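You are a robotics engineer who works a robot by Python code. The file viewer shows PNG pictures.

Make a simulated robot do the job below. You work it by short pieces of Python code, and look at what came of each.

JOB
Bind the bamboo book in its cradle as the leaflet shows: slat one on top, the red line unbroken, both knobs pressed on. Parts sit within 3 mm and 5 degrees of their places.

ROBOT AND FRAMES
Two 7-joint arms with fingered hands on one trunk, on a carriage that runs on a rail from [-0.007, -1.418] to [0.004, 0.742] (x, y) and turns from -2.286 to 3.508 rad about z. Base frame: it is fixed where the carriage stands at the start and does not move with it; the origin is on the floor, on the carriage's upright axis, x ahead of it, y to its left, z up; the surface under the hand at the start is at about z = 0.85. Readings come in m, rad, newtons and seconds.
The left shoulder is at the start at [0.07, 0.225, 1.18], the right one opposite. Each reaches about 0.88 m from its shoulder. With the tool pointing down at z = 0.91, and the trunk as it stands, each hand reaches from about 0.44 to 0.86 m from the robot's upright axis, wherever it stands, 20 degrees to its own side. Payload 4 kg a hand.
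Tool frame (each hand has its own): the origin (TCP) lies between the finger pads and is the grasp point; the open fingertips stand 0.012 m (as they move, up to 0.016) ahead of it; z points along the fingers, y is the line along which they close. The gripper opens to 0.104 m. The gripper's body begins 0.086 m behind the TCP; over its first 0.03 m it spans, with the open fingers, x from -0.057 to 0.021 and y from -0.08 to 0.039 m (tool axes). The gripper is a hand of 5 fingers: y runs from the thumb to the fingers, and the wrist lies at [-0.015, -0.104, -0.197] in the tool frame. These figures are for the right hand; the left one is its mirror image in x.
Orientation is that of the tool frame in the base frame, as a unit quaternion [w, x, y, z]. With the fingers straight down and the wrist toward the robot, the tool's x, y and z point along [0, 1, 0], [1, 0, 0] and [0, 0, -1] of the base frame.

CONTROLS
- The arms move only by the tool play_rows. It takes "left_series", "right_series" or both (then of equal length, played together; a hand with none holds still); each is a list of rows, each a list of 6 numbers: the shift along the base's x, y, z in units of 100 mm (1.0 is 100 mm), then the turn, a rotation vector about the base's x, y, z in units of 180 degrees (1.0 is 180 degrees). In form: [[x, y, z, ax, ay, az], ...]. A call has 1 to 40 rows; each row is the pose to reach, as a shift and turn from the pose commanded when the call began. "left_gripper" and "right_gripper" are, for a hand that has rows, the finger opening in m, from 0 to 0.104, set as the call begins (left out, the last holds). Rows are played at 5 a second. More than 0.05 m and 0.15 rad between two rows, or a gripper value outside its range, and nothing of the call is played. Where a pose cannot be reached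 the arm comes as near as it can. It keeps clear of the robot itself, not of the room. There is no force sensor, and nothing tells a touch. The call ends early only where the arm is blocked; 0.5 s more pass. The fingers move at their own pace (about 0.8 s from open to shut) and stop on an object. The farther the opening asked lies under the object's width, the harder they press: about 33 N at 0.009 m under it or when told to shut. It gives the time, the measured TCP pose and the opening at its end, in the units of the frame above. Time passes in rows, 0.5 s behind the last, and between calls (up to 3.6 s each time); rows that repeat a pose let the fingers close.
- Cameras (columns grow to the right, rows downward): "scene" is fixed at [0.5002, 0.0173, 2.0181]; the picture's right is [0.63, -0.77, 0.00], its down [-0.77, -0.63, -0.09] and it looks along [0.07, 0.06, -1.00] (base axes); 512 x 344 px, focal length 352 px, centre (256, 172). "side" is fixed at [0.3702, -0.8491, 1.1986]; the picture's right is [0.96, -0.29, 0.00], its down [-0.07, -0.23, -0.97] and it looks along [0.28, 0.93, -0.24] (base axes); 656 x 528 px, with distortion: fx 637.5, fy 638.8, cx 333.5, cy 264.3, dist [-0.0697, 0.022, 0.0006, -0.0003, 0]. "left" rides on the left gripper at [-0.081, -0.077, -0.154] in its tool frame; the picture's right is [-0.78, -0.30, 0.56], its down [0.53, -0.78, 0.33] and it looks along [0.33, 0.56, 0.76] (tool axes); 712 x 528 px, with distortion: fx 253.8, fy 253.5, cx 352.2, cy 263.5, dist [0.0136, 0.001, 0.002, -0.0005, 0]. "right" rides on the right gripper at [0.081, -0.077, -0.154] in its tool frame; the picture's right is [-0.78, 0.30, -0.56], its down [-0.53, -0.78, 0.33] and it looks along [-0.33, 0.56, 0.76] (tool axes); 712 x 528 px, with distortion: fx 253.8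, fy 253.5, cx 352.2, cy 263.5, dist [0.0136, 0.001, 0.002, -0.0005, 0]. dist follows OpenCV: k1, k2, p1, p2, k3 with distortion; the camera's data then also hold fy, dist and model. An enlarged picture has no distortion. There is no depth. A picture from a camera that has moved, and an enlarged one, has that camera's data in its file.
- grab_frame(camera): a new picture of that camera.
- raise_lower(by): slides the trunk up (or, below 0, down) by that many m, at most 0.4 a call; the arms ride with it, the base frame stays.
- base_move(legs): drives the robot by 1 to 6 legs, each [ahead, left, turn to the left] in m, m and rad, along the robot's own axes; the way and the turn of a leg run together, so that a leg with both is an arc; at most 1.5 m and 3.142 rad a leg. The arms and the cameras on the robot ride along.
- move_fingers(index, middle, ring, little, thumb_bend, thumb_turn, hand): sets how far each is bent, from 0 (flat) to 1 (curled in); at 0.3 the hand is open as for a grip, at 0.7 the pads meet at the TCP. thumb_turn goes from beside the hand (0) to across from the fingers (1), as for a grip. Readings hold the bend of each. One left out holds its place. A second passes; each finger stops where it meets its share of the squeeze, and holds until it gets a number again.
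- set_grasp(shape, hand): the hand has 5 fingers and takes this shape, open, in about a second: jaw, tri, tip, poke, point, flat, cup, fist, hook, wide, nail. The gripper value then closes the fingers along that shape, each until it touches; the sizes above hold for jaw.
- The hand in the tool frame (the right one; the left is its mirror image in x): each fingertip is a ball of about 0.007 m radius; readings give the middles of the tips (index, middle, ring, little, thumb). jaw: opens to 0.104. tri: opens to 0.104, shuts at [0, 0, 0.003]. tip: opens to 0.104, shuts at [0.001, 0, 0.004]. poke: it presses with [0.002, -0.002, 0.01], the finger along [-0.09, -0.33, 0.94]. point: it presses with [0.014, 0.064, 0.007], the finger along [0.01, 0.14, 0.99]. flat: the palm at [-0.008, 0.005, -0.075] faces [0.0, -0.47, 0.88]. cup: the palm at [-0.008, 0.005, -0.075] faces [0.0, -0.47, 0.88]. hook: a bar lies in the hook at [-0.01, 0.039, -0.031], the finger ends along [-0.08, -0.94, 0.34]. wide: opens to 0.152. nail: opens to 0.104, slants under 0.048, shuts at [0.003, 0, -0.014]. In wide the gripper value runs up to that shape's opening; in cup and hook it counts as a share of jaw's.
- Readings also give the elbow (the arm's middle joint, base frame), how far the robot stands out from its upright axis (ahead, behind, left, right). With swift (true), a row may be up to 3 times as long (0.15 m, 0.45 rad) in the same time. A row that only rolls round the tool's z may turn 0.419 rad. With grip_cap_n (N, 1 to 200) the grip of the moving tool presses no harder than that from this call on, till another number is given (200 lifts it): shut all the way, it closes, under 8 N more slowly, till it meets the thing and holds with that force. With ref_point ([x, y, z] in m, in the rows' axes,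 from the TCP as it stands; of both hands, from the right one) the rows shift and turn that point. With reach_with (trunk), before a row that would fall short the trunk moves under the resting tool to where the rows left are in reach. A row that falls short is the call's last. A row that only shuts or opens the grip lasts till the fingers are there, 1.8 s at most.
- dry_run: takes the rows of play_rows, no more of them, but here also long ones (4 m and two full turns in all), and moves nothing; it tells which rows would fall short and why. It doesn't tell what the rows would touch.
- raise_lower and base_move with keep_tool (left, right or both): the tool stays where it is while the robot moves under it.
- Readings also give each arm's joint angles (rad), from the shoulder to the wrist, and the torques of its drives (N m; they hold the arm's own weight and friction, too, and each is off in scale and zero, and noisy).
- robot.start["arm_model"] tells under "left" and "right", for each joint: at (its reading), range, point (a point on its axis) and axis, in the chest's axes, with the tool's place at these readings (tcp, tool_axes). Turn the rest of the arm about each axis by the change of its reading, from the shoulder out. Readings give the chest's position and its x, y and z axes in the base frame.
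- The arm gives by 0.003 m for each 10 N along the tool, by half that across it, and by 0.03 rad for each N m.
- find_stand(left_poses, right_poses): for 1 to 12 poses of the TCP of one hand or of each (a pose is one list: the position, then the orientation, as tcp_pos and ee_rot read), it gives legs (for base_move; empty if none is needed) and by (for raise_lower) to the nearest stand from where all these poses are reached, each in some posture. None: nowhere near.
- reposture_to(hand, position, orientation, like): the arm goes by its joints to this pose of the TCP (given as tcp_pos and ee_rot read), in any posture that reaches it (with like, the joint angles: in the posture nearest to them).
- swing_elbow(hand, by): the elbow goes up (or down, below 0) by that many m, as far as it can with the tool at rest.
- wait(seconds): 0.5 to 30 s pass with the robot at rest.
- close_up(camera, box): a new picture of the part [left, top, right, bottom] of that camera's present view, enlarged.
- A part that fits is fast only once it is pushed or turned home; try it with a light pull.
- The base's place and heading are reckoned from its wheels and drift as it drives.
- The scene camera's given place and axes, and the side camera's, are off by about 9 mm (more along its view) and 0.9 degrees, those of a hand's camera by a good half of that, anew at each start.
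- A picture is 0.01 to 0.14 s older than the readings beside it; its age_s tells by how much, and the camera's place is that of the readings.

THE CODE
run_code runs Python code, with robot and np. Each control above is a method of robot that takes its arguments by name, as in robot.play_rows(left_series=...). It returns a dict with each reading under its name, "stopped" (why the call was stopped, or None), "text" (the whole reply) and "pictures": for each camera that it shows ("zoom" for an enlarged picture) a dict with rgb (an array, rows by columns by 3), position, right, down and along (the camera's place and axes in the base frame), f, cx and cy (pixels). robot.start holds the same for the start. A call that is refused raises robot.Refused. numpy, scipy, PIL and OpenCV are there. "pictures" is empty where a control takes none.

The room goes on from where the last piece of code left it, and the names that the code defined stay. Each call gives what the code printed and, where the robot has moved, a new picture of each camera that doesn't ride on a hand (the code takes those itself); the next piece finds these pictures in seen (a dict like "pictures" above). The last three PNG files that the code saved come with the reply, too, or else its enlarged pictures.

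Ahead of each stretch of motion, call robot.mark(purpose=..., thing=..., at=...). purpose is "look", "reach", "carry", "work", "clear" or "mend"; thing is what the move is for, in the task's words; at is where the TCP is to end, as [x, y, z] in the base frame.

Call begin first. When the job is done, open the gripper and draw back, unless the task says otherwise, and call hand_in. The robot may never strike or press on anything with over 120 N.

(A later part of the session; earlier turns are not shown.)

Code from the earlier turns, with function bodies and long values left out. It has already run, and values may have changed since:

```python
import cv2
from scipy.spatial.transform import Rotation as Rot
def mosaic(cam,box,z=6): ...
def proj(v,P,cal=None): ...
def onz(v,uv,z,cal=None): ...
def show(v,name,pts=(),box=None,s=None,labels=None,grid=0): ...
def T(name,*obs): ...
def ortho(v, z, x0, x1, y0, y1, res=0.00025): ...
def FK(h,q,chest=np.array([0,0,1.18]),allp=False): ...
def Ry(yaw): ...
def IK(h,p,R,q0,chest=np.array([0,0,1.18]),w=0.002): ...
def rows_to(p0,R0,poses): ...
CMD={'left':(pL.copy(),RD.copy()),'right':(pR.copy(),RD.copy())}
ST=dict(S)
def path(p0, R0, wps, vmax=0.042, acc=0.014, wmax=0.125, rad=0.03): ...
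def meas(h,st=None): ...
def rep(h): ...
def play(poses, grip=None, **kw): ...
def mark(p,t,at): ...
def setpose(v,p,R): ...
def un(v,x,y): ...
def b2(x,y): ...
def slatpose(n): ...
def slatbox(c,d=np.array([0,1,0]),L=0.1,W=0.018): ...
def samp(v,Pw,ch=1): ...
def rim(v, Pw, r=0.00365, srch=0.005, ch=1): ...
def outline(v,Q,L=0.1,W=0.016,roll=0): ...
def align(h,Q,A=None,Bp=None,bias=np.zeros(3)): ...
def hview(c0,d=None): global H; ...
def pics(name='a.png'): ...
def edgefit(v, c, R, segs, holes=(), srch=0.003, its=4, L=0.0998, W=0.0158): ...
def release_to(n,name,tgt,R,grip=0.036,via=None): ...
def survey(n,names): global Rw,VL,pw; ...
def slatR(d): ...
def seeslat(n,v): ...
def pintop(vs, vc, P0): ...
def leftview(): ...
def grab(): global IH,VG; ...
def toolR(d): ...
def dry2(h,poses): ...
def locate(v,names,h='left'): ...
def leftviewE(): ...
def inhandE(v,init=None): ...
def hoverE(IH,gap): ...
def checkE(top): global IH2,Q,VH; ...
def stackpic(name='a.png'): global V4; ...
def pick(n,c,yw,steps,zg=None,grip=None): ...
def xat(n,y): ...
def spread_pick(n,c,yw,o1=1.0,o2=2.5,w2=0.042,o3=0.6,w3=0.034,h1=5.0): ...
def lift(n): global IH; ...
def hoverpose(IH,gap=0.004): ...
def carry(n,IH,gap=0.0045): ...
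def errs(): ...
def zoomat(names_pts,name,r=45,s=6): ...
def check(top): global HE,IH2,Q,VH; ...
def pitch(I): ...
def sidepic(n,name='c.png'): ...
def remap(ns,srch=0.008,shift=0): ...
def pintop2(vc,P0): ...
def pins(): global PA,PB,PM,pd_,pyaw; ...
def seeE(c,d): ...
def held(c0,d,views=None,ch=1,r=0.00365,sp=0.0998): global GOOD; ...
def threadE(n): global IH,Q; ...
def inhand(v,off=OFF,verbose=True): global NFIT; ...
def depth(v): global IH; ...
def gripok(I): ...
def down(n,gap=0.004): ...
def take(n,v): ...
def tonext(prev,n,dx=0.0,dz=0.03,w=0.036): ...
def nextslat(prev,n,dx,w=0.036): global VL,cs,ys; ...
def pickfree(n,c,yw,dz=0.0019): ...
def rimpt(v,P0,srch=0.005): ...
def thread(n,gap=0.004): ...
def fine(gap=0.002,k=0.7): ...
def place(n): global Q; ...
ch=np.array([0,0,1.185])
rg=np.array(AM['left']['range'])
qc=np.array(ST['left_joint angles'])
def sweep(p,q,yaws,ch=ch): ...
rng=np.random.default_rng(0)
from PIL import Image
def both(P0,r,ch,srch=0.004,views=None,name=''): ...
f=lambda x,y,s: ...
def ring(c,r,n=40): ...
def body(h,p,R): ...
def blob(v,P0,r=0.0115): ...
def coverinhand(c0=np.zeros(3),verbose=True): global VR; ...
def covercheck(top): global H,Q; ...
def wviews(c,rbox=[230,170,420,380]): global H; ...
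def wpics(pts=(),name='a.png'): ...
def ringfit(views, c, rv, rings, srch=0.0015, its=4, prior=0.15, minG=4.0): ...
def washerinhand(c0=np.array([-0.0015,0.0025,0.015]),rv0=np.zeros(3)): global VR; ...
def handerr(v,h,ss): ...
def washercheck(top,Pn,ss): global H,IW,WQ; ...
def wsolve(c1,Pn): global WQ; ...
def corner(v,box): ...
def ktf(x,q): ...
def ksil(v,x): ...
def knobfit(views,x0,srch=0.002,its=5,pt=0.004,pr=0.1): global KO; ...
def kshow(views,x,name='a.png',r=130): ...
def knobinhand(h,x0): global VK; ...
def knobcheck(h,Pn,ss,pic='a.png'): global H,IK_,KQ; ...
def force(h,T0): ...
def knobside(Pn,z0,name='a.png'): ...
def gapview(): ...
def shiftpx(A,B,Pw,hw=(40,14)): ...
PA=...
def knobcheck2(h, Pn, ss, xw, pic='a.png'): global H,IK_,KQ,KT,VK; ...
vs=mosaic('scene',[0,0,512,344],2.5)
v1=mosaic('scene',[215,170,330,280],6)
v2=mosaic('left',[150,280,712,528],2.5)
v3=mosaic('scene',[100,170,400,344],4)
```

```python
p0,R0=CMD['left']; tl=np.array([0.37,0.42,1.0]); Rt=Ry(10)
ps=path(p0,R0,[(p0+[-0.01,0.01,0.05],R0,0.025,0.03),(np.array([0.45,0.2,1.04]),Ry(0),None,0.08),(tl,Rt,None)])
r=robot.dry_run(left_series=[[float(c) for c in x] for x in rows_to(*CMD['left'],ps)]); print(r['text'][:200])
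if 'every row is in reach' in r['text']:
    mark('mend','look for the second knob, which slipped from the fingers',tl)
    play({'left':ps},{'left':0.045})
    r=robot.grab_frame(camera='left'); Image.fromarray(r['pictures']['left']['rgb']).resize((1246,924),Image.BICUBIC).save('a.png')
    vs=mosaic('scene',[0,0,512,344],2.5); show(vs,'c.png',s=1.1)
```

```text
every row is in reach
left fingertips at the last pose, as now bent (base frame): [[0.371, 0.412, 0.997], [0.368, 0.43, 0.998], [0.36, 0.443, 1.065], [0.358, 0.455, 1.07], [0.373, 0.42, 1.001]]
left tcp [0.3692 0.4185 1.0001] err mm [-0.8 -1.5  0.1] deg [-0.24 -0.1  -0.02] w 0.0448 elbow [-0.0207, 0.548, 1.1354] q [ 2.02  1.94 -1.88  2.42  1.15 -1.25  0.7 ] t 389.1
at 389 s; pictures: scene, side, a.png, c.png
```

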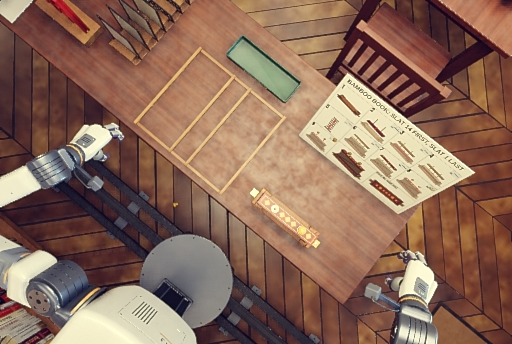

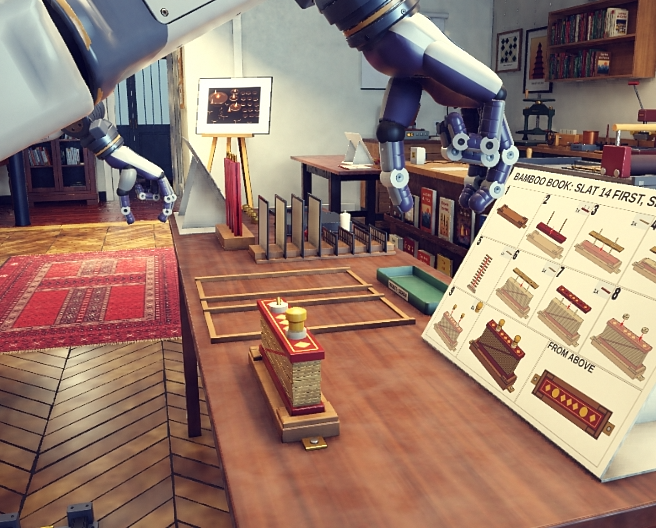

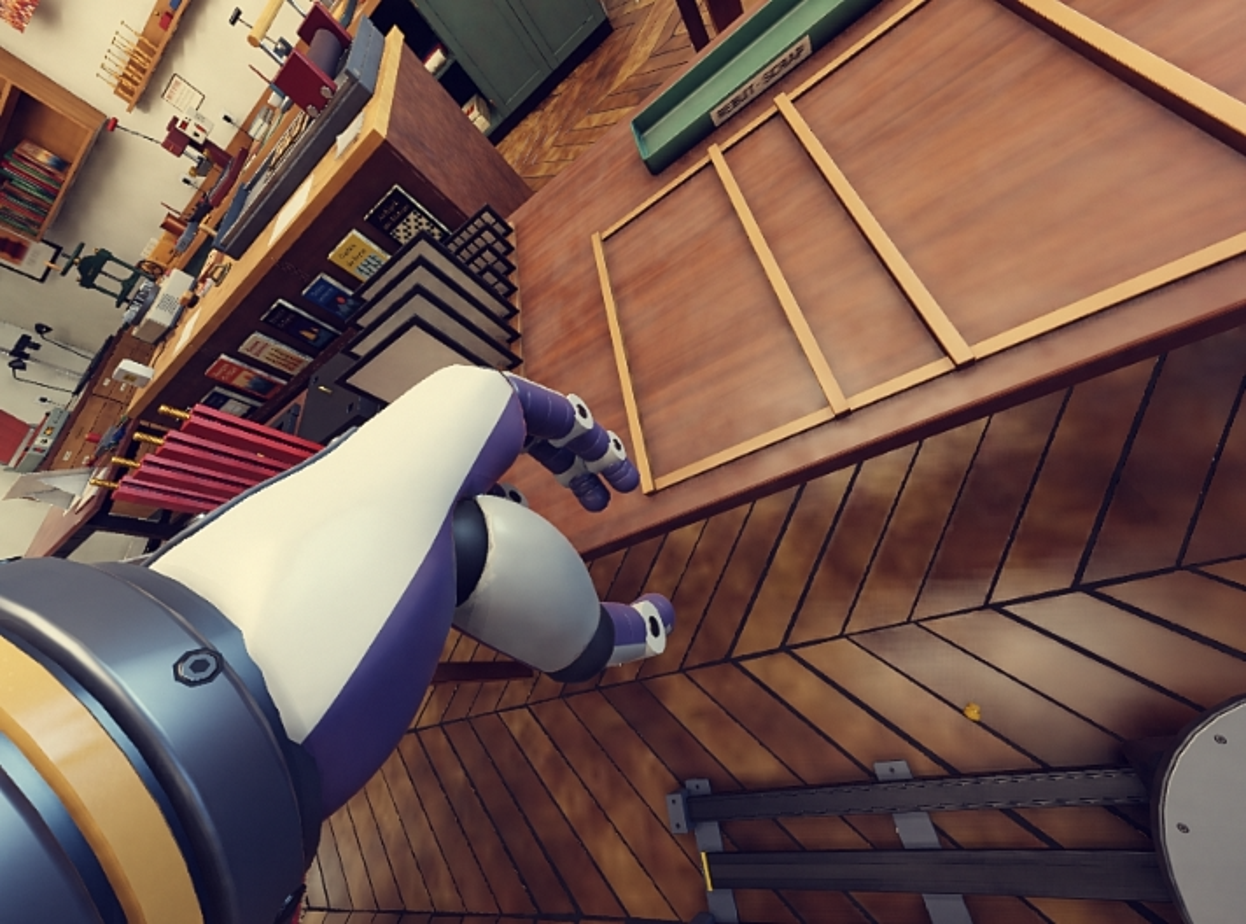

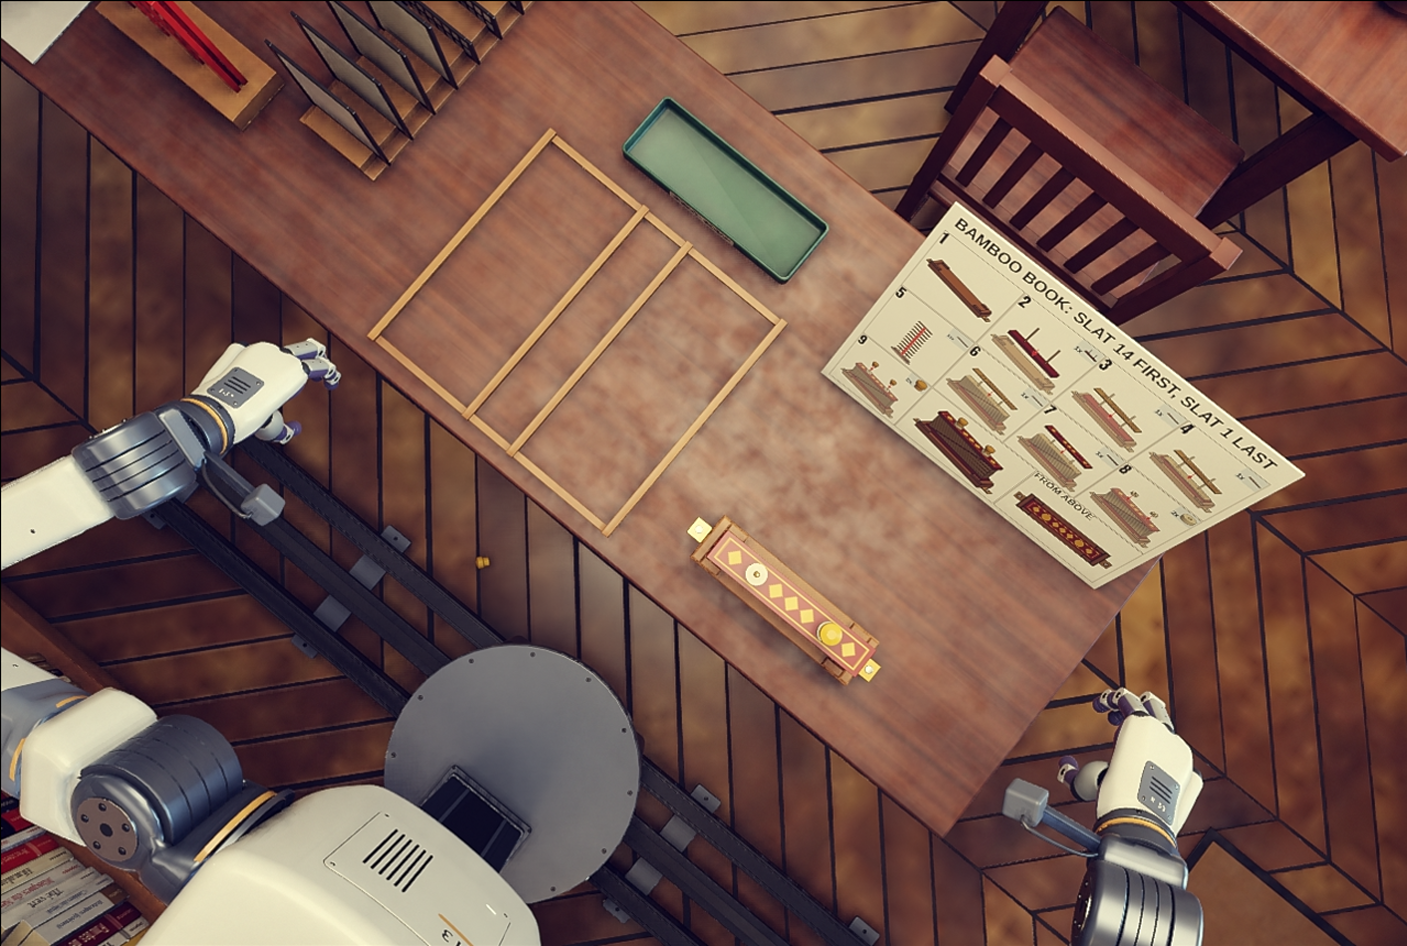

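```python
v1=mosaic('scene',[133,176,218,233],6); show(v1,'a.png',s=2.2)
v2=setpose(mosaic('left',[497,363,615,451],6),*CMD['left']); show(v2,'b.png',s=1.5)
print(v1.img.shape,v2.img.shape,ST['stands out'],ST['trunk travel left (down, up)'],ST['robot x, y, heading'],ST['chest position'])
print(robot.start['text'][:3000] if 'text' in robot.start else robot.start.keys())
```

```text
(342, 510, 3) (523, 709, 3) [0.666, 0.228, 0.963, 1.638] [-0.683, 0.257] [-0.0029, 0.0011, 0.0] [-0.0005, -0.0014, 1.1868]
t: 0.0
left_tcp_pos: [0.5349, 0.3242, 1.1424]
left_ee_rot: [0.001, 0.707, 0.707, 0.0]
left_gripper_width: 0.1037
left_shape: jaw
left_bend: [0.3, 0.3, 0.3, 0.3, 0.3, 0.97]
left_fingertips: [[-0.0062, 0.0578, 0.0031], [0.0111, 0.0587, 0.0046], [0.0278, 0.0598, 0.0004], [0.0433, 0.0573, -0.0191], [0.0005, -0.059, 0.002]]
left_joint angles: [1.073, 0.824, -0.307, 1.927, 0.979, -1.981, 0.51]
left_joint torques: [12.5, 4.62, 6.64, 2.81, -0.59, 0.57, -0.21]
left_elbow: [0.284, 0.468, 1.085]
right_tcp_pos: [0.6164, -0.0929, 1.1491]
right_ee_rot: [-0.001, 0.707, 0.707, 0.0]
right_gripper_width: 0.1035
right_shape: jaw
right_bend: [0.3, 0.3, 0.3, 0.3, 0.3, 0.97]
right_fingertips: [[0.0061, 0.0575, 0.0028], [-0.0101, 0.0592, 0.0035], [-0.028, 0.0593, 0.0], [-0.0425, 0.0569, -0.0189], [0.0003, -0.0589, 0.0023]]
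right_joint angles: [1.669, 0.485, -1.201, 1.6, -2.049, 1.669, -2.14]
right_joint torques: [18.29, -0.28, 6.81, -0.3, -0.85, -0.34, -0.12]
right_elbow: [0.3757, -0.3646, 1.2204]
trunk travel left (down, up): [-0.675, 0.265]
robot x, y, heading: [-0.0029, 0.0011, 0.0]
stands out: [0.694, 0.228, 0.963, 1.638]
chest position: [0.0001, -0.0007, 1.1799]
chest axes: [[1.0, 0.0, 0.0], [0.0, 1.0, 0.0], [0.0, 0.0, 1.0]]
at 389 s; pictures: a.png, b.png
```

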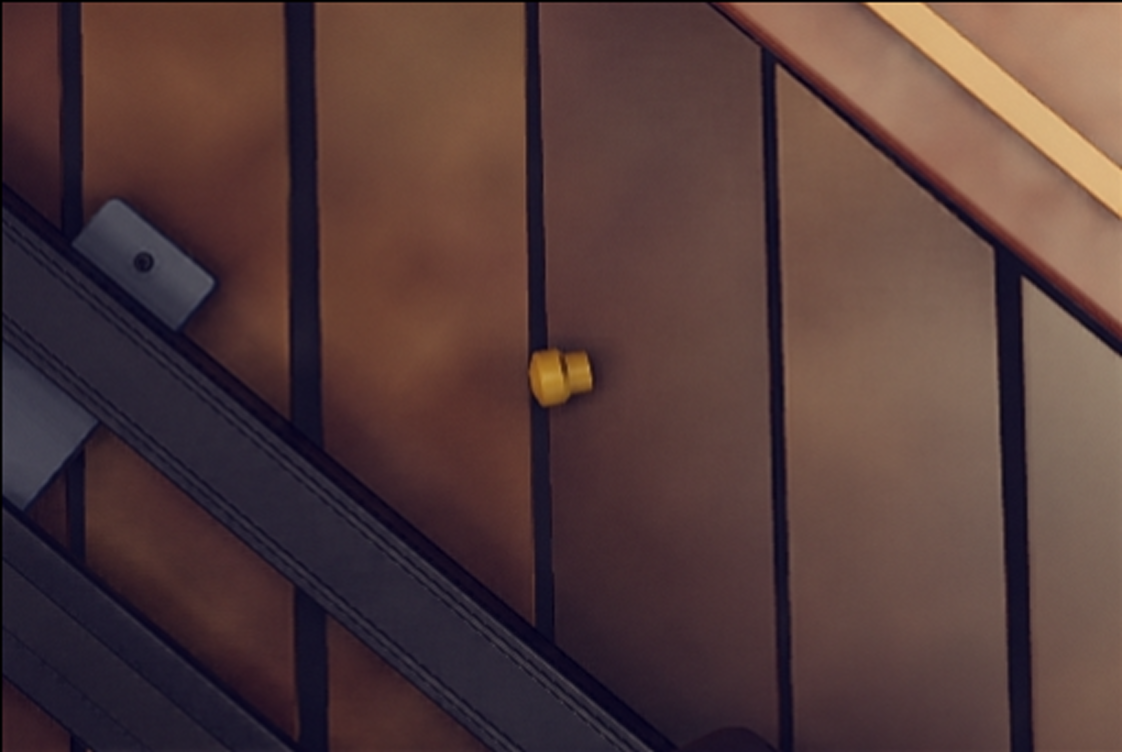

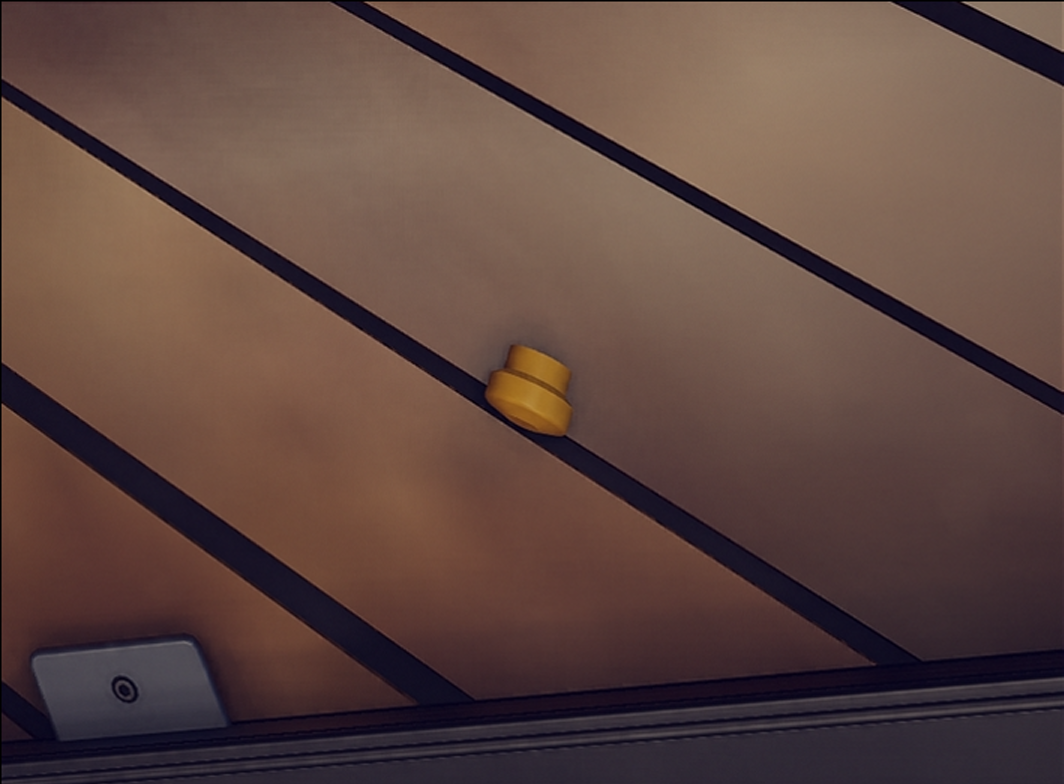

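```python
fp=lambda x,y,s:np.array([(x+.5)/s-.5,(y+.5)/s-.5])
for z in (0.012,):
    print('scene cap',onz(v1,fp(548,377,2.2),z),'stem end',onz(v1,fp(591,372,2.2),0.009))
    print('left cap',onz(v2,fp(530,400,1.5),z),'stem end',onz(v2,fp(541,360,1.5),0.009))
KF=T('cap',(v1,fp(548,377,2.2)),(v2,fp(530,400,1.5)))
T('screw',(v1,fp(143,262,2.2)),(v2,fp(125,690,1.5)))
vs=mosaic('scene',[0,100,300,344],4)
im=ortho(vs,0.0,-0.9,0.5,-0.4,1.2,res=0.0012) if False else None
def ortho2(v,z,x0,x1,y0,y1,res):
    xs=np.arange(x1,x0,-res); ys=np.arange(y1,y0,-res); X,Y=np.meshgrid(xs,ys,indexing='ij')
    uv=proj(v,np.stack([X.ravel(),Y.ravel(),np.full(X.size,z)],1)).astype(np.float32)
    im=cv2.remap(v.img,uv[:,0].reshape(X.shape),uv[:,1].reshape(X.shape),cv2.INTER_LINEAR); im=(255*(im/255.)**0.7).astype(np.uint8)
    for x in np.arange(np.ceil(x0*10),x1*10):
        i=int(round((x1-x/10)/res)); cv2.putText(im,'%.1f'%(x/10),(2,i+4),0,0.45,(0,255,255),1)
        for y in np.arange(np.ceil(y0*10),y1*10): cv2.circle(im,(int(round((y1-y/10)/res)),i),2,(0,255,255),-1)
    for y in np.arange(np.ceil(y0*10),y1*10): cv2.putText(im,'%.1f'%(y/10),(int(round((y1-y/10)/res))-12,14),0,0.45,(0,255,255),1)
    return im
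Image.fromarray(ortho2(vs,0.0,-0.9,0.5,-0.5,1.3,0.0014)).save('a.png')
vl=setpose(mosaic('left',[220,330,712,528],2.5),*CMD['left']); show(vl,'b.png',s=1.05)
show(vs,'c.png',s=1.0)
```

```text
scene cap [0.2144 0.3269 0.012 ] stem end [0.2272 0.3144 0.009 ]
left cap [0.2118 0.3309 0.012 ] stem end [0.223  0.3219 0.009 ]
cap [ 0.2099  0.3311 -0.0159] [array([-0.2,  0.6]), array([-0.9, -1.1])]
screw [ 0.1309  0.508  -0.0533] [array([-0.5,  1.1]), array([-1.4, -2.1])]
at 389 s; pictures: a.png, b.png, c.png
```

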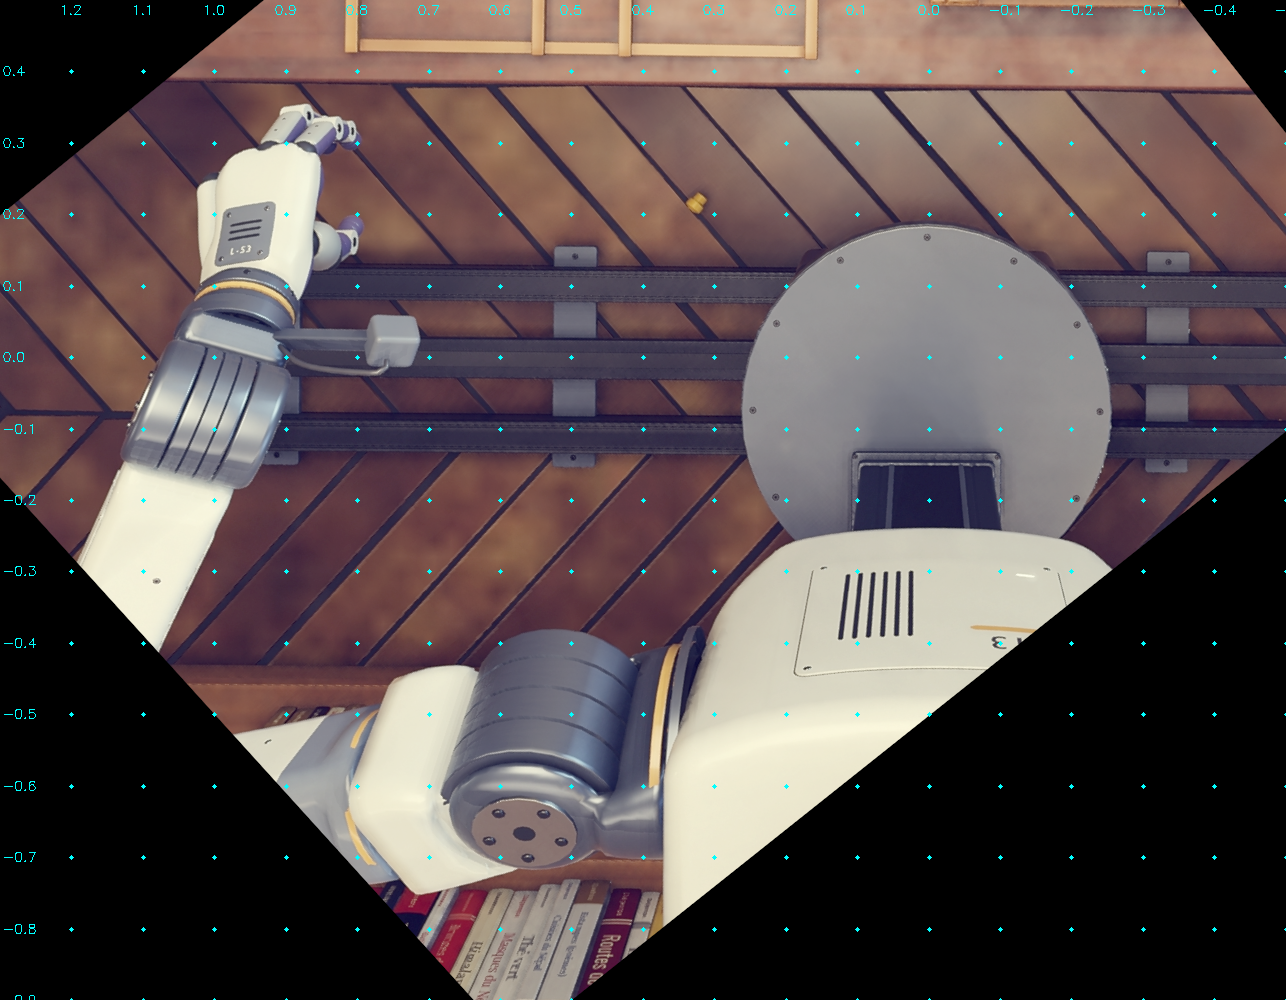

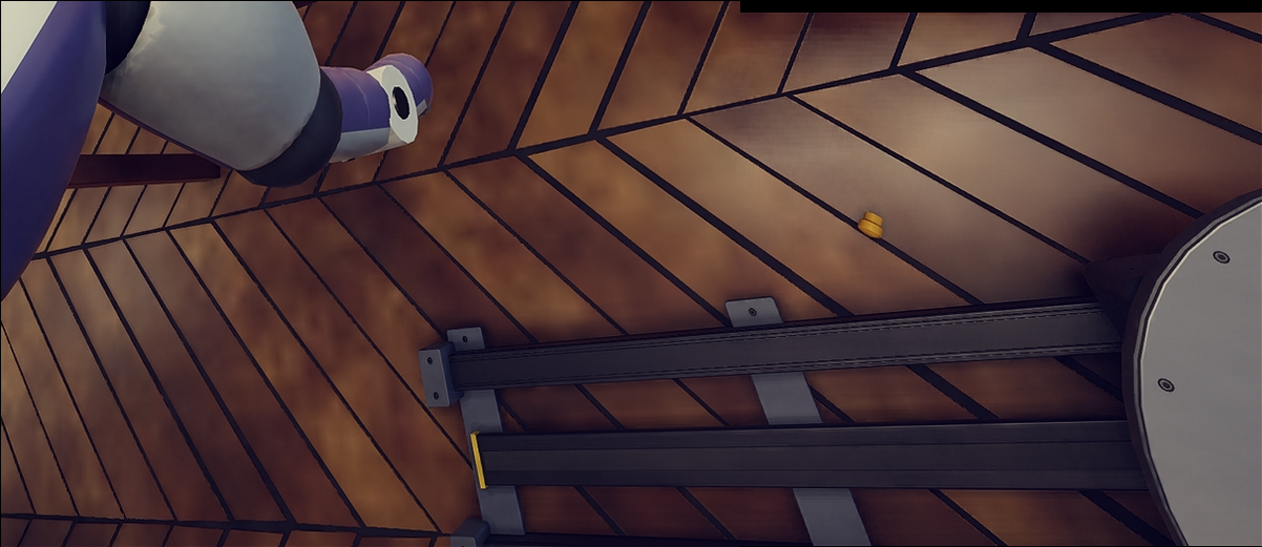

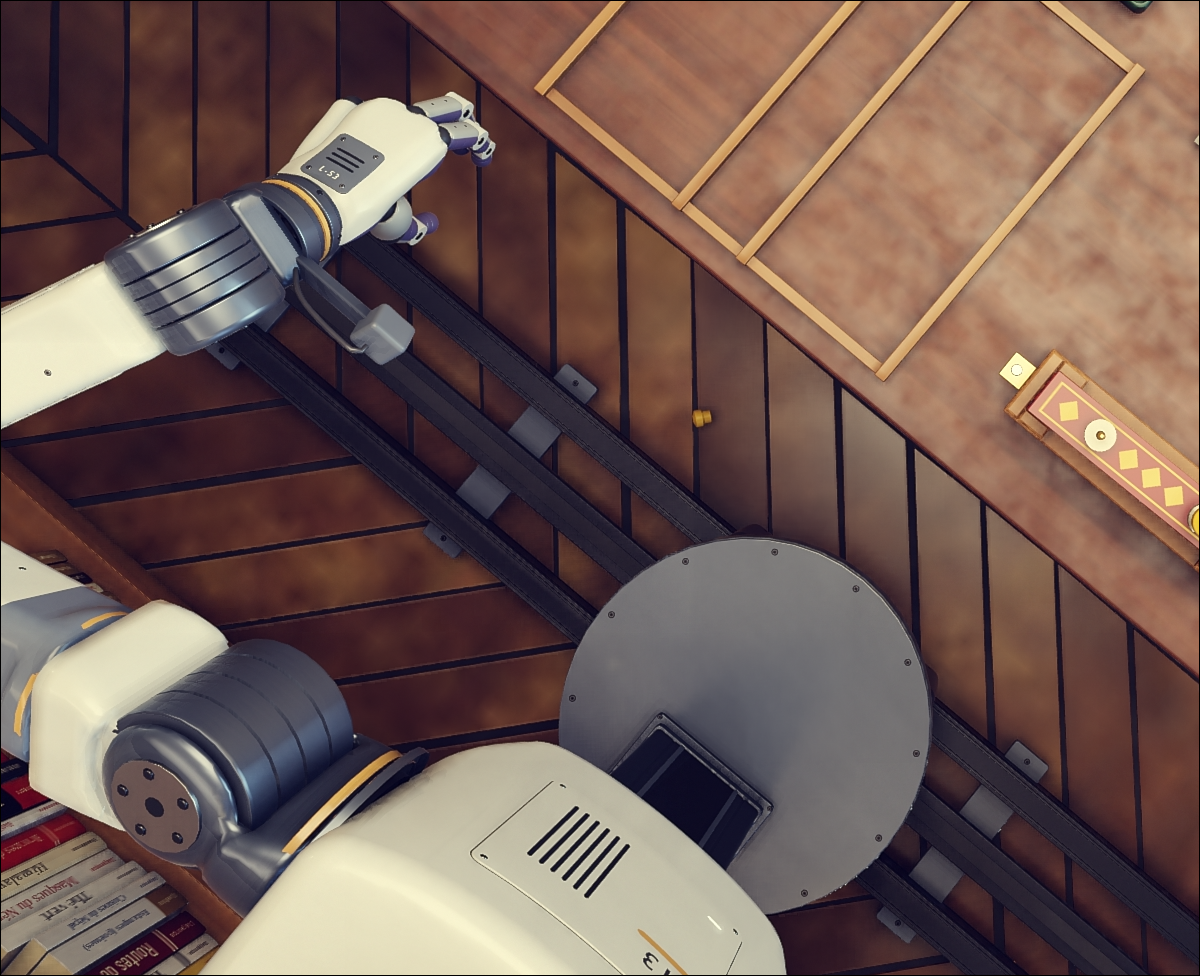

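```python
KF=np.array([0.213,0.329,0.012]); ah=np.array([0.73,-0.68,0]); ah/=np.linalg.norm(ah)
def pickR(ah,tilt):
    t=np.radians(tilt); z=ah*np.sin(t)+np.array([0,0,-1])*np.cos(t); x=ah*np.cos(t)+np.array([0,0,1])*np.sin(t); return np.stack([x,np.cross(z,x),z],1)
RF=pickR(ah,30); print(RF)
chl=np.array([0,0,1.185-0.4]); sols=[]
for i in range(30):
    q,e=IK('left',KF,RF,rng.uniform(rg[:,0],rg[:,1]),chl,w=0.0003)
    if e<0.001: sols.append(q)
for q in sols[:14]:
    _,_,pts=FK('left',q,chl,True); print(q.round(2),'elbow',pts[3].round(2),'wrist',pts[5].round(2))
p0,R0=CMD['left']; pre=KF+np.array([-0.01,0.04,0.4+0.16])
ps=path(p0,R0,[(np.array([0.30,0.50,0.95]),Ry(-15),None,0.05),(np.array([0.24,0.50,0.78]),Ry(-70),None,0.08),(pre,RF,None)])
q=np.array(ST['left_joint angles'])
for i,(p,R) in enumerate(ps):
    q,e=IK('left',p,R,q,ch)
    if i%3==0 or i==len(ps)-1: _,_,pts=FK('left',q,ch,True); print(i,p.round(2),q.round(2),round(e*1000,1),'elbow',pts[3].round(2),'wrist',pts[5].round(2))
r=robot.dry_run(left_series=[[float(c) for c in x] for x in rows_to(*CMD['left'],ps)]); print(len(ps),r['text'][:500])
pr,Rr=CMD['right']; Rp=path(pr,Rr,[(np.array([0.42,-0.50,1.08]),Ry(-5),None,0.08),(np.array([0.33,-0.52,0.96]),Ry(-10),None)])
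r=robot.dry_run(right_series=[[float(c) for c in x] for x in rows_to(*CMD['right'],Rp)]); print(len(Rp),r['text'][:500])
```

```text
[[ 0.6337 -0.6816  0.3659]
 [-0.5903 -0.7317 -0.3408]
 [ 0.5     0.     -0.866 ]]
[ 0.31  0.5  -2.    0.3   0.1   1.07 -0.6 ] elbow [0.16 0.37 0.49] wrist [0.22 0.46 0.19]
[ 0.34  0.26  2.22  0.3  -0.94 -1.31  2.42] elbow [0.17 0.33 0.48] wrist [0.22 0.46 0.19]
[ 0.29  0.23  1.81  0.3   2.6   1.36 -0.67] elbow [0.16 0.32 0.47] wrist [0.22 0.46 0.19]
[ 0.12  0.3   0.56  0.3   0.72 -1.34  2.66] elbow [0.12 0.33 0.47] wrist [0.22 0.46 0.19]
[ 0.37  0.47 -2.41  0.3  -2.63 -1.09  2.48] elbow [0.17 0.37 0.49] wrist [0.22 0.46 0.19]
[ 0.17  0.5  -1.07  0.3  -0.83  1.12 -0.46] elbow [0.13 0.37 0.48] wrist [0.22 0.46 0.19]
[ 0.37  0.46 -2.47  0.3   0.58  1.09 -0.68] elbow [0.17 0.37 0.49] wrist [0.22 0.46 0.19]
[ 0.22  0.51 -1.36  0.3  -0.54  1.09 -0.5 ] elbow [0.14 0.37 0.49] wrist [0.22 0.46 0.19]
[ 0.22  0.51 -1.4   0.3  -0.5   1.09 -0.51] elbow [0.14 0.37 0.49] wrist [0.22 0.46 0.19]
[ 0.11  0.31  0.46  0.3  -2.33  1.33 -0.47] elbow [0.12 0.34 0.47] wrist [0.22 0.46 0.19]
[ 0.38  0.29  2.54  0.3   1.88  1.27 -0.74] elbow [0.17 0.33 0.48] wrist [0.22 0.46 0.19]
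[ 0.21  0.51 -1.34  0.3  -0.55  1.09 -0.5 ] elbow [0.14 0.37 0.49] wrist [0.22 0.46 0.19]
[ 0.29  0.51 -1.84  0.3  -0.06  1.07 -0.57] elbow [0.15 0.37 0.49] wrist [0.22 0.46 0.19]
[ 0.24  0.52 -1.48  0.3  -0.42  1.08 -0.52] elbow [0.14 0.38 0.49] wrist [0.22 0.46 0.19]
0 [0.37 0.43 1.  ] [ 2.02  1.97 -1.87  2.4   1.17 -1.24  0.63] 0.0 elbow [-0.03  0.55  1.13] wrist [0.26 0.42 1.19]
3 [0.32 0.48 0.96] [ 2.    2.21 -1.88  2.25  1.46 -1.12 -0.1 ] 0.0 elbow [-0.1   0.51  1.1 ] wrist [0.22 0.51 1.16]
6 [0.28 0.5  0.9 ] [ 2.04  2.28 -2.01  2.06  1.7  -1.15 -0.76] 0.0 elbow [-0.11  0.49  1.08] wrist [0.2  0.56 1.1 ]
9 [0.26 0.5  0.84] [ 2.1   2.25 -2.21  1.9   1.81 -1.23 -1.26] 0.0 elbow [-0.1   0.5   1.07] wrist [0.21 0.59 1.04]
12 [0.24 0.49 0.78] [ 2.18  2.19 -2.45  1.77  1.83 -1.29 -1.66] 0.0 elbow [-0.08  0.51  1.06] wrist [0.22 0.59 0.97]
15 [0.23 0.46 0.71] [ 2.52  2.51 -2.54  1.68  1.53 -1.62 -2.08] 0.0 elbow [-0.07  0.43  0.96] wrist [0.21 0.57 0.9 ]
18 [0.22 0.42 0.65] [ 2.47  2.54 -2.54  1.61  1.57 -1.66 -2.55] 61.1 elbow [-0.09  0.43  0.96] wrist [0.18 0.58 0.87]
21 [0.21 0.38 0.59] [ 2.46  2.54 -2.54  1.53  1.55 -1.73 -2.97] 127.8 elbow [-0.09  0.43  0.96] wrist [0.16 0.6  0.86]
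23 [0.2  0.37 0.57] [ 2.42  2.54 -2.54  1.58  1.54 -1.71 -2.97] 145.7 elbow [-0.1   0.43  0.97] wrist [0.16 0.59 0.86]
24 every row is in reach
left fingertips at the last pose, as now bent (base frame): [[0.178, 0.351, 0.564], [0.189, 0.34, 0.573], [0.202, 0.378, 0.633], [0.208, 0.375, 0.644], [0.224, 0.39, 0.569]]
12 every row is in reach
right fingertips at the last pose, as now bent (base frame): [[0.363, -0.516, 0.957], [0.359, -0.534, 0.957], [0.32, -0.543, 1.017], [0.317, -0.554, 1.023], [0.301, -0.515, 0.959]]
at 389 s; pictures: scene, side
```

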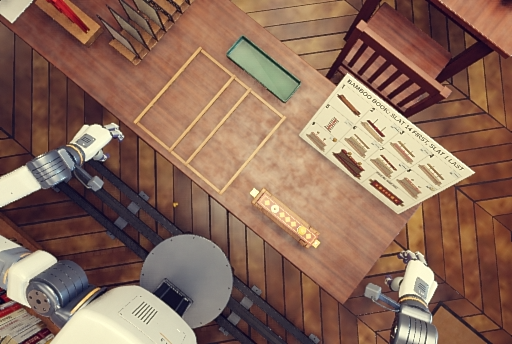

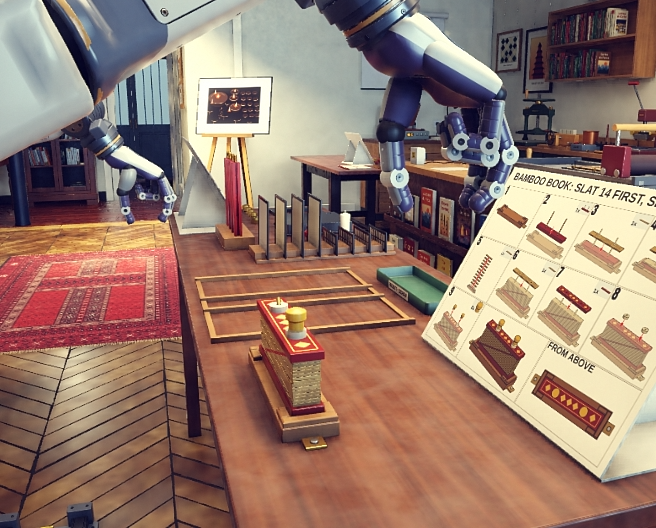

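```python
def placeR(t,yaw=0):
    t=np.radians(t); return Rot.from_euler('z',yaw,degrees=True).as_matrix()@np.stack([[0,np.cos(t),-np.sin(t)],[1,0,0],[0,-np.sin(t),-np.cos(t)]],1)
RP=placeR(46); up=np.array([0,0,0.4])
down_=[(np.array([0.30,0.53,0.93]),Ry(-20)),(np.array([0.25,0.52,0.76]),Ry(-75)),(pre,RF),(KF+up,RF)]
back_=[(pre,RF),(np.array([0.25,0.50,0.76]),Ry(-75)),(np.array([0.30,0.46,0.95]),placeR(20,-20)),(np.array([0.42,0.22,1.04]),placeR(40,-5)),(PA+[0,0,0.06],RP),(PA+[0,0,0.005],RP)]
dry2('left',down_); dry2('left',down_+[(KF+up+[0,0,-0.02],RF)]); dry2('left',down_+back_)
q,e=IK('left',PA+[0,0,0.01],RP,qc,ch); print(q.round(2),e,FK('left',q,ch,True)[2][[3,5]])
```

```text
every row is in reach
left fingertips at the last pose, as now bent (base frame): [[0.188, 0.311, 0.404], [0.199, 0.3, 0.413], [0.212, 0.338, 0.473], [0.218, 0.335, 0.484], [0.234, 0.35, 0.409]]
left hand would fall short: row 5 (row 5: the arm is stretched; short by 0.02 m and 0.0 rad; the last pose is in reach with the trunk moved by -0.1 m; with reach_with the robot looks for a place from which the rows are in reach)
left fingertips at the last pose, as now bent (base frame): [[0.188, 0.311, 0.384], [0.199, 0.3, 0.393], [0.212, 0.338, 0.453], [0.218, 0.335, 0.464], [0.234, 0.35, 0.389]]
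left hand would fall short: row 9, 10 (row 9: joint 1, 2 at its end (1 is at the shoulder); short by 0.033 m and 0.017 rad; another posture of the arm reaches the last pose; with reach_with the robot looks for a place from which the rows are in reach)
left fingertips at the last pose, as now bent (base frame): [[0.556, -0.073, 0.972], [0.557, -0.06, 0.959], [0.52, -0.006, 0.989], [0.519, 0.006, 0.985], [0.496, -0.066, 0.966]]
[ 1.12  0.58 -1.33  2.01  0.6  -0.92  1.81] 3.253929773392066e-05 [[0.3376 0.3952 1.061 ]
 [0.4236 0.0888 1.0995]]
at 389 s; pictures: scene, side
```

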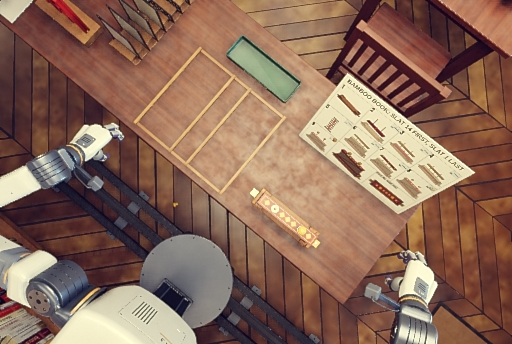

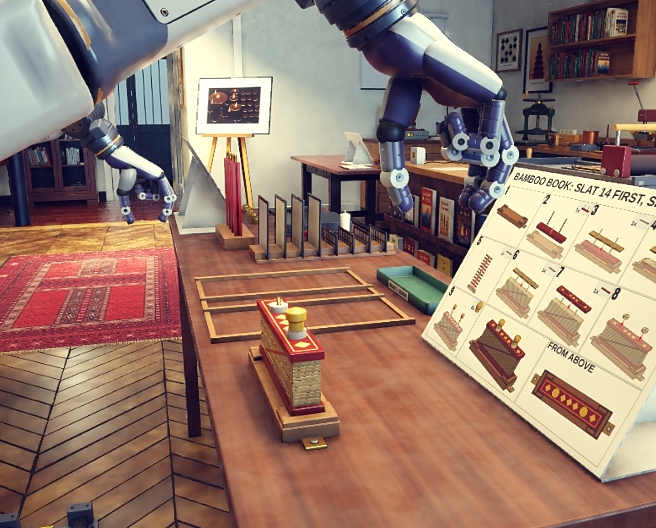

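```python
def dry3(h,poses):
    try: r=robot.dry_run(**{h+'_series':[[float(c) for c in x] for x in rows_to(*CMD[h],poses)]}); return r['text'].split('\n')[0][:150]
    except robot.Refused as e: return 'refused '+str(e)[:100]
up=np.array([0,0,0.5]); pre=KF+up+np.array([-0.01,0.03,0.12]); A=np.array
ends=[(A([0.42,0.22,1.05]),placeR(40,-5)),(PA+[0,0,0.06],RP),(PA+[0,0,0.005],RP)]
downs={'near':[(A([0.30,0.53,0.93]),Ry(-20)),(A([0.25,0.52,0.76]),Ry(-75))],
 'far':[(A([0.35,0.72,1.0]),Ry(20)),(A([0.33,0.76,0.85]),Ry(0)),(A([0.30,0.62,0.65]),Ry(-50))],
 'far2':[(A([0.36,0.78,1.0]),Ry(40)),(A([0.36,0.74,0.75]),Ry(20)),(A([0.32,0.55,0.58]),Ry(-45))]}
backs={'same':None,
 'low':[(A([0.30,0.40,0.56]),Ry(-70)),(A([0.36,0.50,0.62]),Ry(-10)),(A([0.36,0.66,0.80]),Ry(20)@Rot.from_euler('x',-25,degrees=True).as_matrix()),(A([0.36,0.66,1.02]),Ry(20)@Rot.from_euler('x',-25,degrees=True).as_matrix()),(A([0.48,0.45,1.05]),placeR(15,0))],
 'far':[(A([0.30,0.62,0.65]),Ry(-50)),(A([0.35,0.76,0.85]),Ry(0)),(A([0.36,0.76,1.02]),Ry(10)),(A([0.52,0.50,1.05]),placeR(10,0))],
 'up':[(A([0.25,0.52,0.76]),Ry(-75)),(A([0.30,0.53,0.95]),Ry(-20)),(A([0.37,0.45,1.05]),Ry(10)),(A([0.55,0.35,1.05]),Ry(0))]}
for dn,d in downs.items():
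    print(dn,'down:',dry3('left',d+[(pre,RF),(KF+up,RF)]))
    for bn,b in backs.items():
        b=b or d[::-1]+[(A([0.37,0.42,1.03]),Ry(10))]
        print('   ',bn,len(d)+3+len(b),dry3('left',d+[(pre,RF),(KF+up,RF),(pre,RF)]+b+ends))
print('direct',dry3('left',ends))
```

```text
near down: every row is in reach
    same 8 left hand would fall short: row 10, 11 (row 10: joint 1, 2 at its end (1 is at the shoulder); short by 0.032 m and 0.017 rad; another posture of the a
    low 10 left hand would fall short: row 12, 13 (row 12: joint 1, 2 at its end (1 is at the shoulder); short by 0.034 m and 0.017 rad; another posture of the a
    far 9 left hand would fall short: row 11, 12 (row 11: joint 1, 2 at its end (1 is at the shoulder); short by 0.034 m and 0.017 rad; another posture of the a
    up 9 left hand would fall short: row 8, 9, 10, 11, 12 (row 8: joint 2 at its end (1 is at the shoulder); short by 0.032 m and 0.122 rad; another posture of
far down: every row is in reach
    same 10 left hand would fall short: row 10 (row 10: joint 2 at its end (1 is at the shoulder); short by 0.075 m and 0.035 rad; another posture of the arm reac
    low 11 left hand would fall short: row 13, 14 (row 13: joint 1, 2 at its end (1 is at the shoulder); short by 0.033 m and 0.017 rad; another posture of the a
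    far 10 left hand would fall short: row 12, 13 (row 12: joint 1, 2 at its end (1 is at the shoulder); short by 0.033 m and 0.017 rad; another posture of the a
    up 10 left hand would fall short: row 9, 10, 11, 12, 13 (row 9: joint 2 at its end (1 is at the shoulder); short by 0.032 m and 0.122 rad; another posture o
far2 down: left hand would fall short: row 3, 4, 5 (row 3: joint 1, 3 at its end (1 is at the shoulder); short by 0.064 m and 0.279 rad; another posture of the a
    same 10 left hand would fall short: row 3, 4, 5, 6, 7, 8 (row 3: joint 1, 3 at its end (1 is at the shoulder); short by 0.064 m and 0.279 rad; another posture
    low 11 left hand would fall short: row 3, 4, 5, 6, 7, 8, 9 (row 3: joint 1, 3 at its end (1 is at the shoulder); short by 0.064 m and 0.279 rad; another post
    far 10 left hand would fall short: row 3, 4, 5, 6, 7 (row 3: joint 1, 3 at its end (1 is at the shoulder); short by 0.064 m and 0.279 rad; another posture of
    up 10 left hand would fall short: row 3, 4, 5, 6, 7 (row 3: joint 1, 3 at its end (1 is at the shoulder); short by 0.064 m and 0.279 rad; another posture of
direct every row is in reach
at 389 s; pictures: scene, side
```

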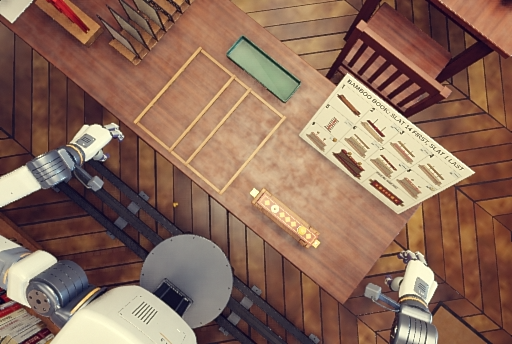

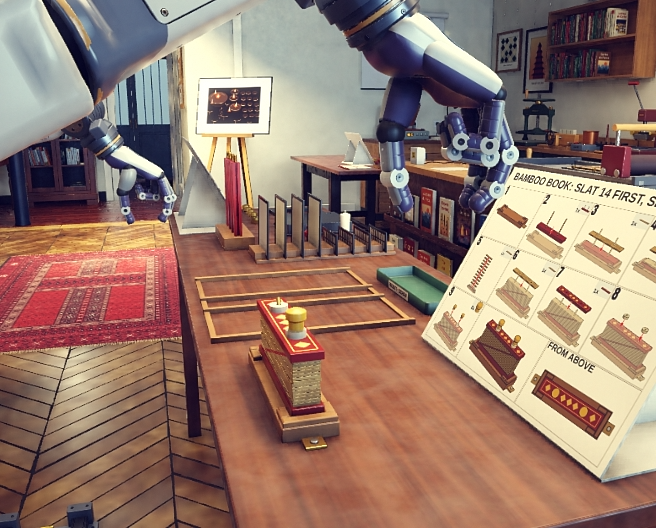

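```python
d=downs['near']
for dz in (0.12,0.2,0.25):
    o=A([0,0,dz])
    for nm,b in {'a':[(A([0.28,0.45,0.72]),Ry(-70)),(A([0.36,0.42,1.0])-o,Ry(-15)),(A([0.45,0.25,1.03])-o,placeR(30,0))],
                 'b':[(A([0.32,0.36,0.66]),Ry(-70)),(A([0.36,0.33,0.98])-o,placeR(15,-20)),(A([0.46,0.18,1.03])-o,placeR(40,0))],
                 'c':[(A([0.33,0.42,0.66]),Ry(-100)),(A([0.36,0.42,0.96])-o,Ry(-80)),(A([0.50,0.30,1.0])-o,Ry(-40)),(A([0.52,0.1,1.03])-o,placeR(35,0))]}.items():
        print(dz,nm,dry3('left',d+[(pre,RF),(KF+up,RF),(pre,RF)]+b+[(PA+[0,0,0.06]-o,RP),(PA+[0,0,0.0]-o,RP)]))
```

```text
0.12 a every row is in reach
0.12 b left hand would fall short: row 9, 10 (row 9: joint 1, 7 at its end (1 is at the shoulder); short by 0.168 m and 0.07 rad; another posture of the arm 
0.12 c left hand would fall short: row 9, 10, 11 (row 9: the arm would meet the robot's body; short by 0.058 m and 0.279 rad; another posture of the arm reac
0.2 a every row is in reach
0.2 b left hand would fall short: row 7, 8, 9, 10 (row 7: joint 7 at its end (1 is at the shoulder); short by 0.019 m and 0.14 rad; another posture of the a
0.2 c left hand would fall short: row 9, 10, 11 (row 9: the arm would meet the robot's body; short by 0.04 m and 0.192 rad; another posture of the arm reach
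0.25 a every row is in reach
0.25 b left hand would fall short: row 7, 9, 10 (row 7: joint 7 at its end (1 is at the shoulder); short by 0.012 m and 0.122 rad; another posture of the arm
0.25 c left hand would fall short: row 9, 10, 11 (row 9: the arm would meet the robot's body; short by 0.026 m and 0.122 rad; another posture of the arm reac
at 389 s; pictures: scene, side
```

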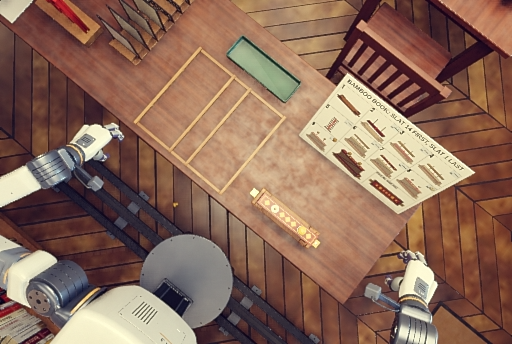

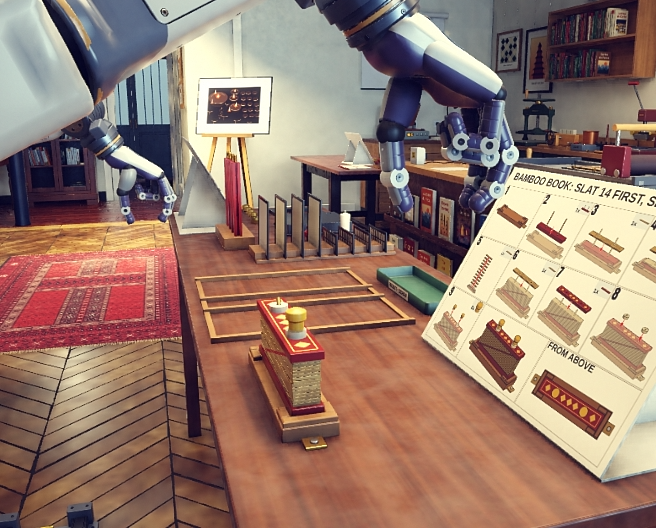

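```python
p0,R0=CMD['left']
L=path(p0,R0,[(A([0.30,0.53,0.93]),Ry(-20),None,0.05),(A([0.25,0.52,0.76]),Ry(-75),None,0.07),(pre,RF,None)])
N=max(len(L),len(Rp)); Lx=L+[L[-1]]*(N-len(L)); Rx=Rp+[Rp[-1]]*(N-len(Rp))
r=robot.dry_run(left_series=[[float(c) for c in x] for x in rows_to(*CMD['left'],Lx)],right_series=[[float(c) for c in x] for x in rows_to(*CMD['right'],Rx)]); print(N,r['text'][:100])
if 'every row is in reach' in r['text']:
    mark('mend','pick the second knob up from the floor',KF)
    play({'left':Lx,'right':Rx}); print(ST['stands out'],ST['chest position'])
    for h in ('left','right'): print(h,FK(h,np.array(ST[h+'_joint angles']),np.array(ST['chest position']),True)[2].round(2).tolist())
```

```text
24 every row is in reach
left fingertips at the last pose, as now bent (base frame): [[0.178, 0.341, 0.
left tcp [0.2027 0.3589 0.6316] err mm [-0.3 -0.1 -0.4] deg [ 0.16  0.16 -0.01] w 0.0448 elbow [0.0396, 0.5455, 1.0742] q [-0.4   1.26 -0.62  1.61 -0.96  0.86  0.1 ] t 396.9
right tcp [ 0.3324 -0.5193  0.9616] err mm [2.4 0.7 1.6] deg [-0.18 -0.15  0.18] w 0.0466 elbow [-0.0853, -0.5235, 1.238] q [ 1.28  2.12 -1.52  2.21 -1.81  0.7  -2.74] t 396.9
[0.396, 0.228, 0.963, 1.638] [0.0007, -0.0001, 1.1904]
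left [[0.07, 0.15, 1.19], [0.07, 0.22, 1.19], [0.06, 0.32, 1.16], [0.04, 0.54, 1.08], [0.09, 0.54, 0.99], [0.21, 0.49, 0.81], [0.21, 0.45, 0.77]]
right [[0.07, -0.16, 1.19], [0.07, -0.23, 1.19], [0.02, -0.31, 1.21], [-0.08, -0.52, 1.24], [0.02, -0.54, 1.21], [0.23, -0.52, 1.16], [0.26, -0.52, 1.11]]
at 397 s; pictures: scene, side
```

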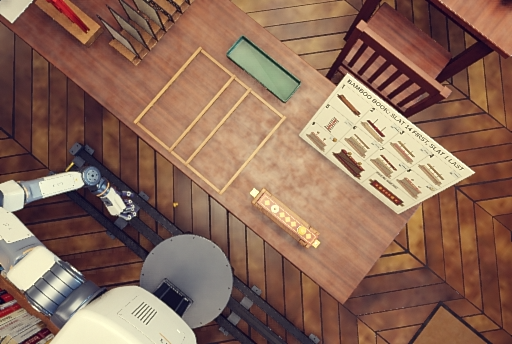

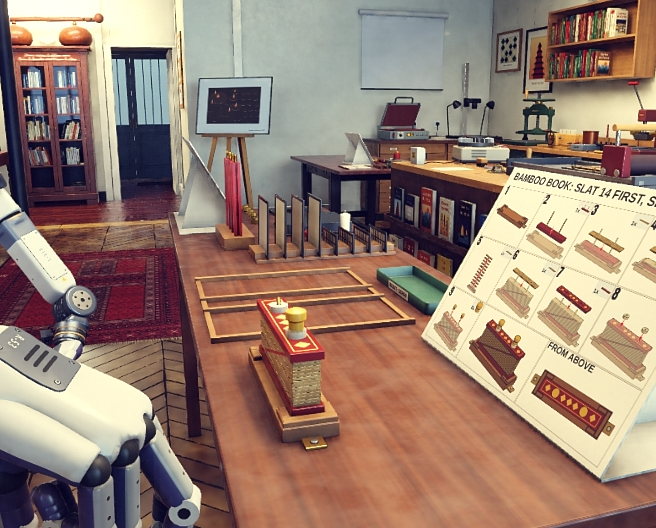

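```python
r=robot.set_grasp(shape='tip',hand='left'); ST.update(r); print(ST['left_fingertips'])
def trunk(by):
    z0={h:meas(h)[0][2] for h in CMD}; c0=ST['chest position'][2]
    r=robot.raise_lower(by=by); ST.update(r); dz=ST['chest position'][2]-c0
    print('stopped',r['stopped'],'chest',ST['chest position'],'dz',round(dz,4),{h:round(meas(h)[0][2]-z0[h],4) for h in CMD})
    for h in CMD: CMD[h]=(CMD[h][0]+[0,0,by],CMD[h][1]); rep(h)
    return r
r=trunk(-0.4)
if not r['stopped']: r=trunk(-0.1)
r=robot.grab_frame(camera='left'); Image.fromarray(r['pictures']['left']['rgb']).resize((1246,924),Image.BICUBIC).save('a.png')
```

```text
[[-0.0006, 0.0584, 0.0035], [0.0081, -0.0043, -0.0431], [0.0249, -0.0075, -0.0559], [0.0358, -0.0077, -0.062], [0.0003, -0.059, 0.0016]]
stopped None chest [0.0, 0.0001, 0.7882] dz -0.4022 {'left': np.float64(-0.3989), 'right': np.float64(-0.3997)}
left tcp [0.2021 0.3577 0.2328] err mm [-0.9 -1.3  0.8] deg [ 0.23  0.25 -0.13] w 0.0958 elbow [0.0417, 0.5455, 0.6786] q [-0.41  1.26 -0.61  1.62 -0.96  0.86  0.1 ] t 403.7
right tcp [ 0.3326 -0.5203  0.5619] err mm [ 2.6 -0.3  1.9] deg [-0.18 -0.15  0.18] w 0.0466 elbow [-0.0855, -0.5246, 0.8361] q [ 1.27  2.13 -1.51  2.21 -1.8   0.71 -2.75] t 403.7
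stopped None chest [0.0, -0.0006, 0.689] dz -0.0992 {'left': np.float64(-0.1002), 'right': np.float64(-0.0992)}
left tcp [0.2029 0.3583 0.1326] err mm [-0.1 -0.7  0.6] deg [ 0.23  0.25 -0.13] w 0.0958 elbow [0.0406, 0.5431, 0.5812] q [-0.4   1.26 -0.62  1.62 -0.96  0.86  0.1 ] t 405.5
right tcp [ 0.3327 -0.5189  0.4627] err mm [2.7 1.1 2.7] deg [-0.18 -0.15  0.18] w 0.0466 elbow [-0.0847, -0.5231, 0.7356] q [ 1.28  2.12 -1.52  2.21 -1.81  0.71 -2.74] t 405.5
at 406 s; pictures: scene, side, a.png
```

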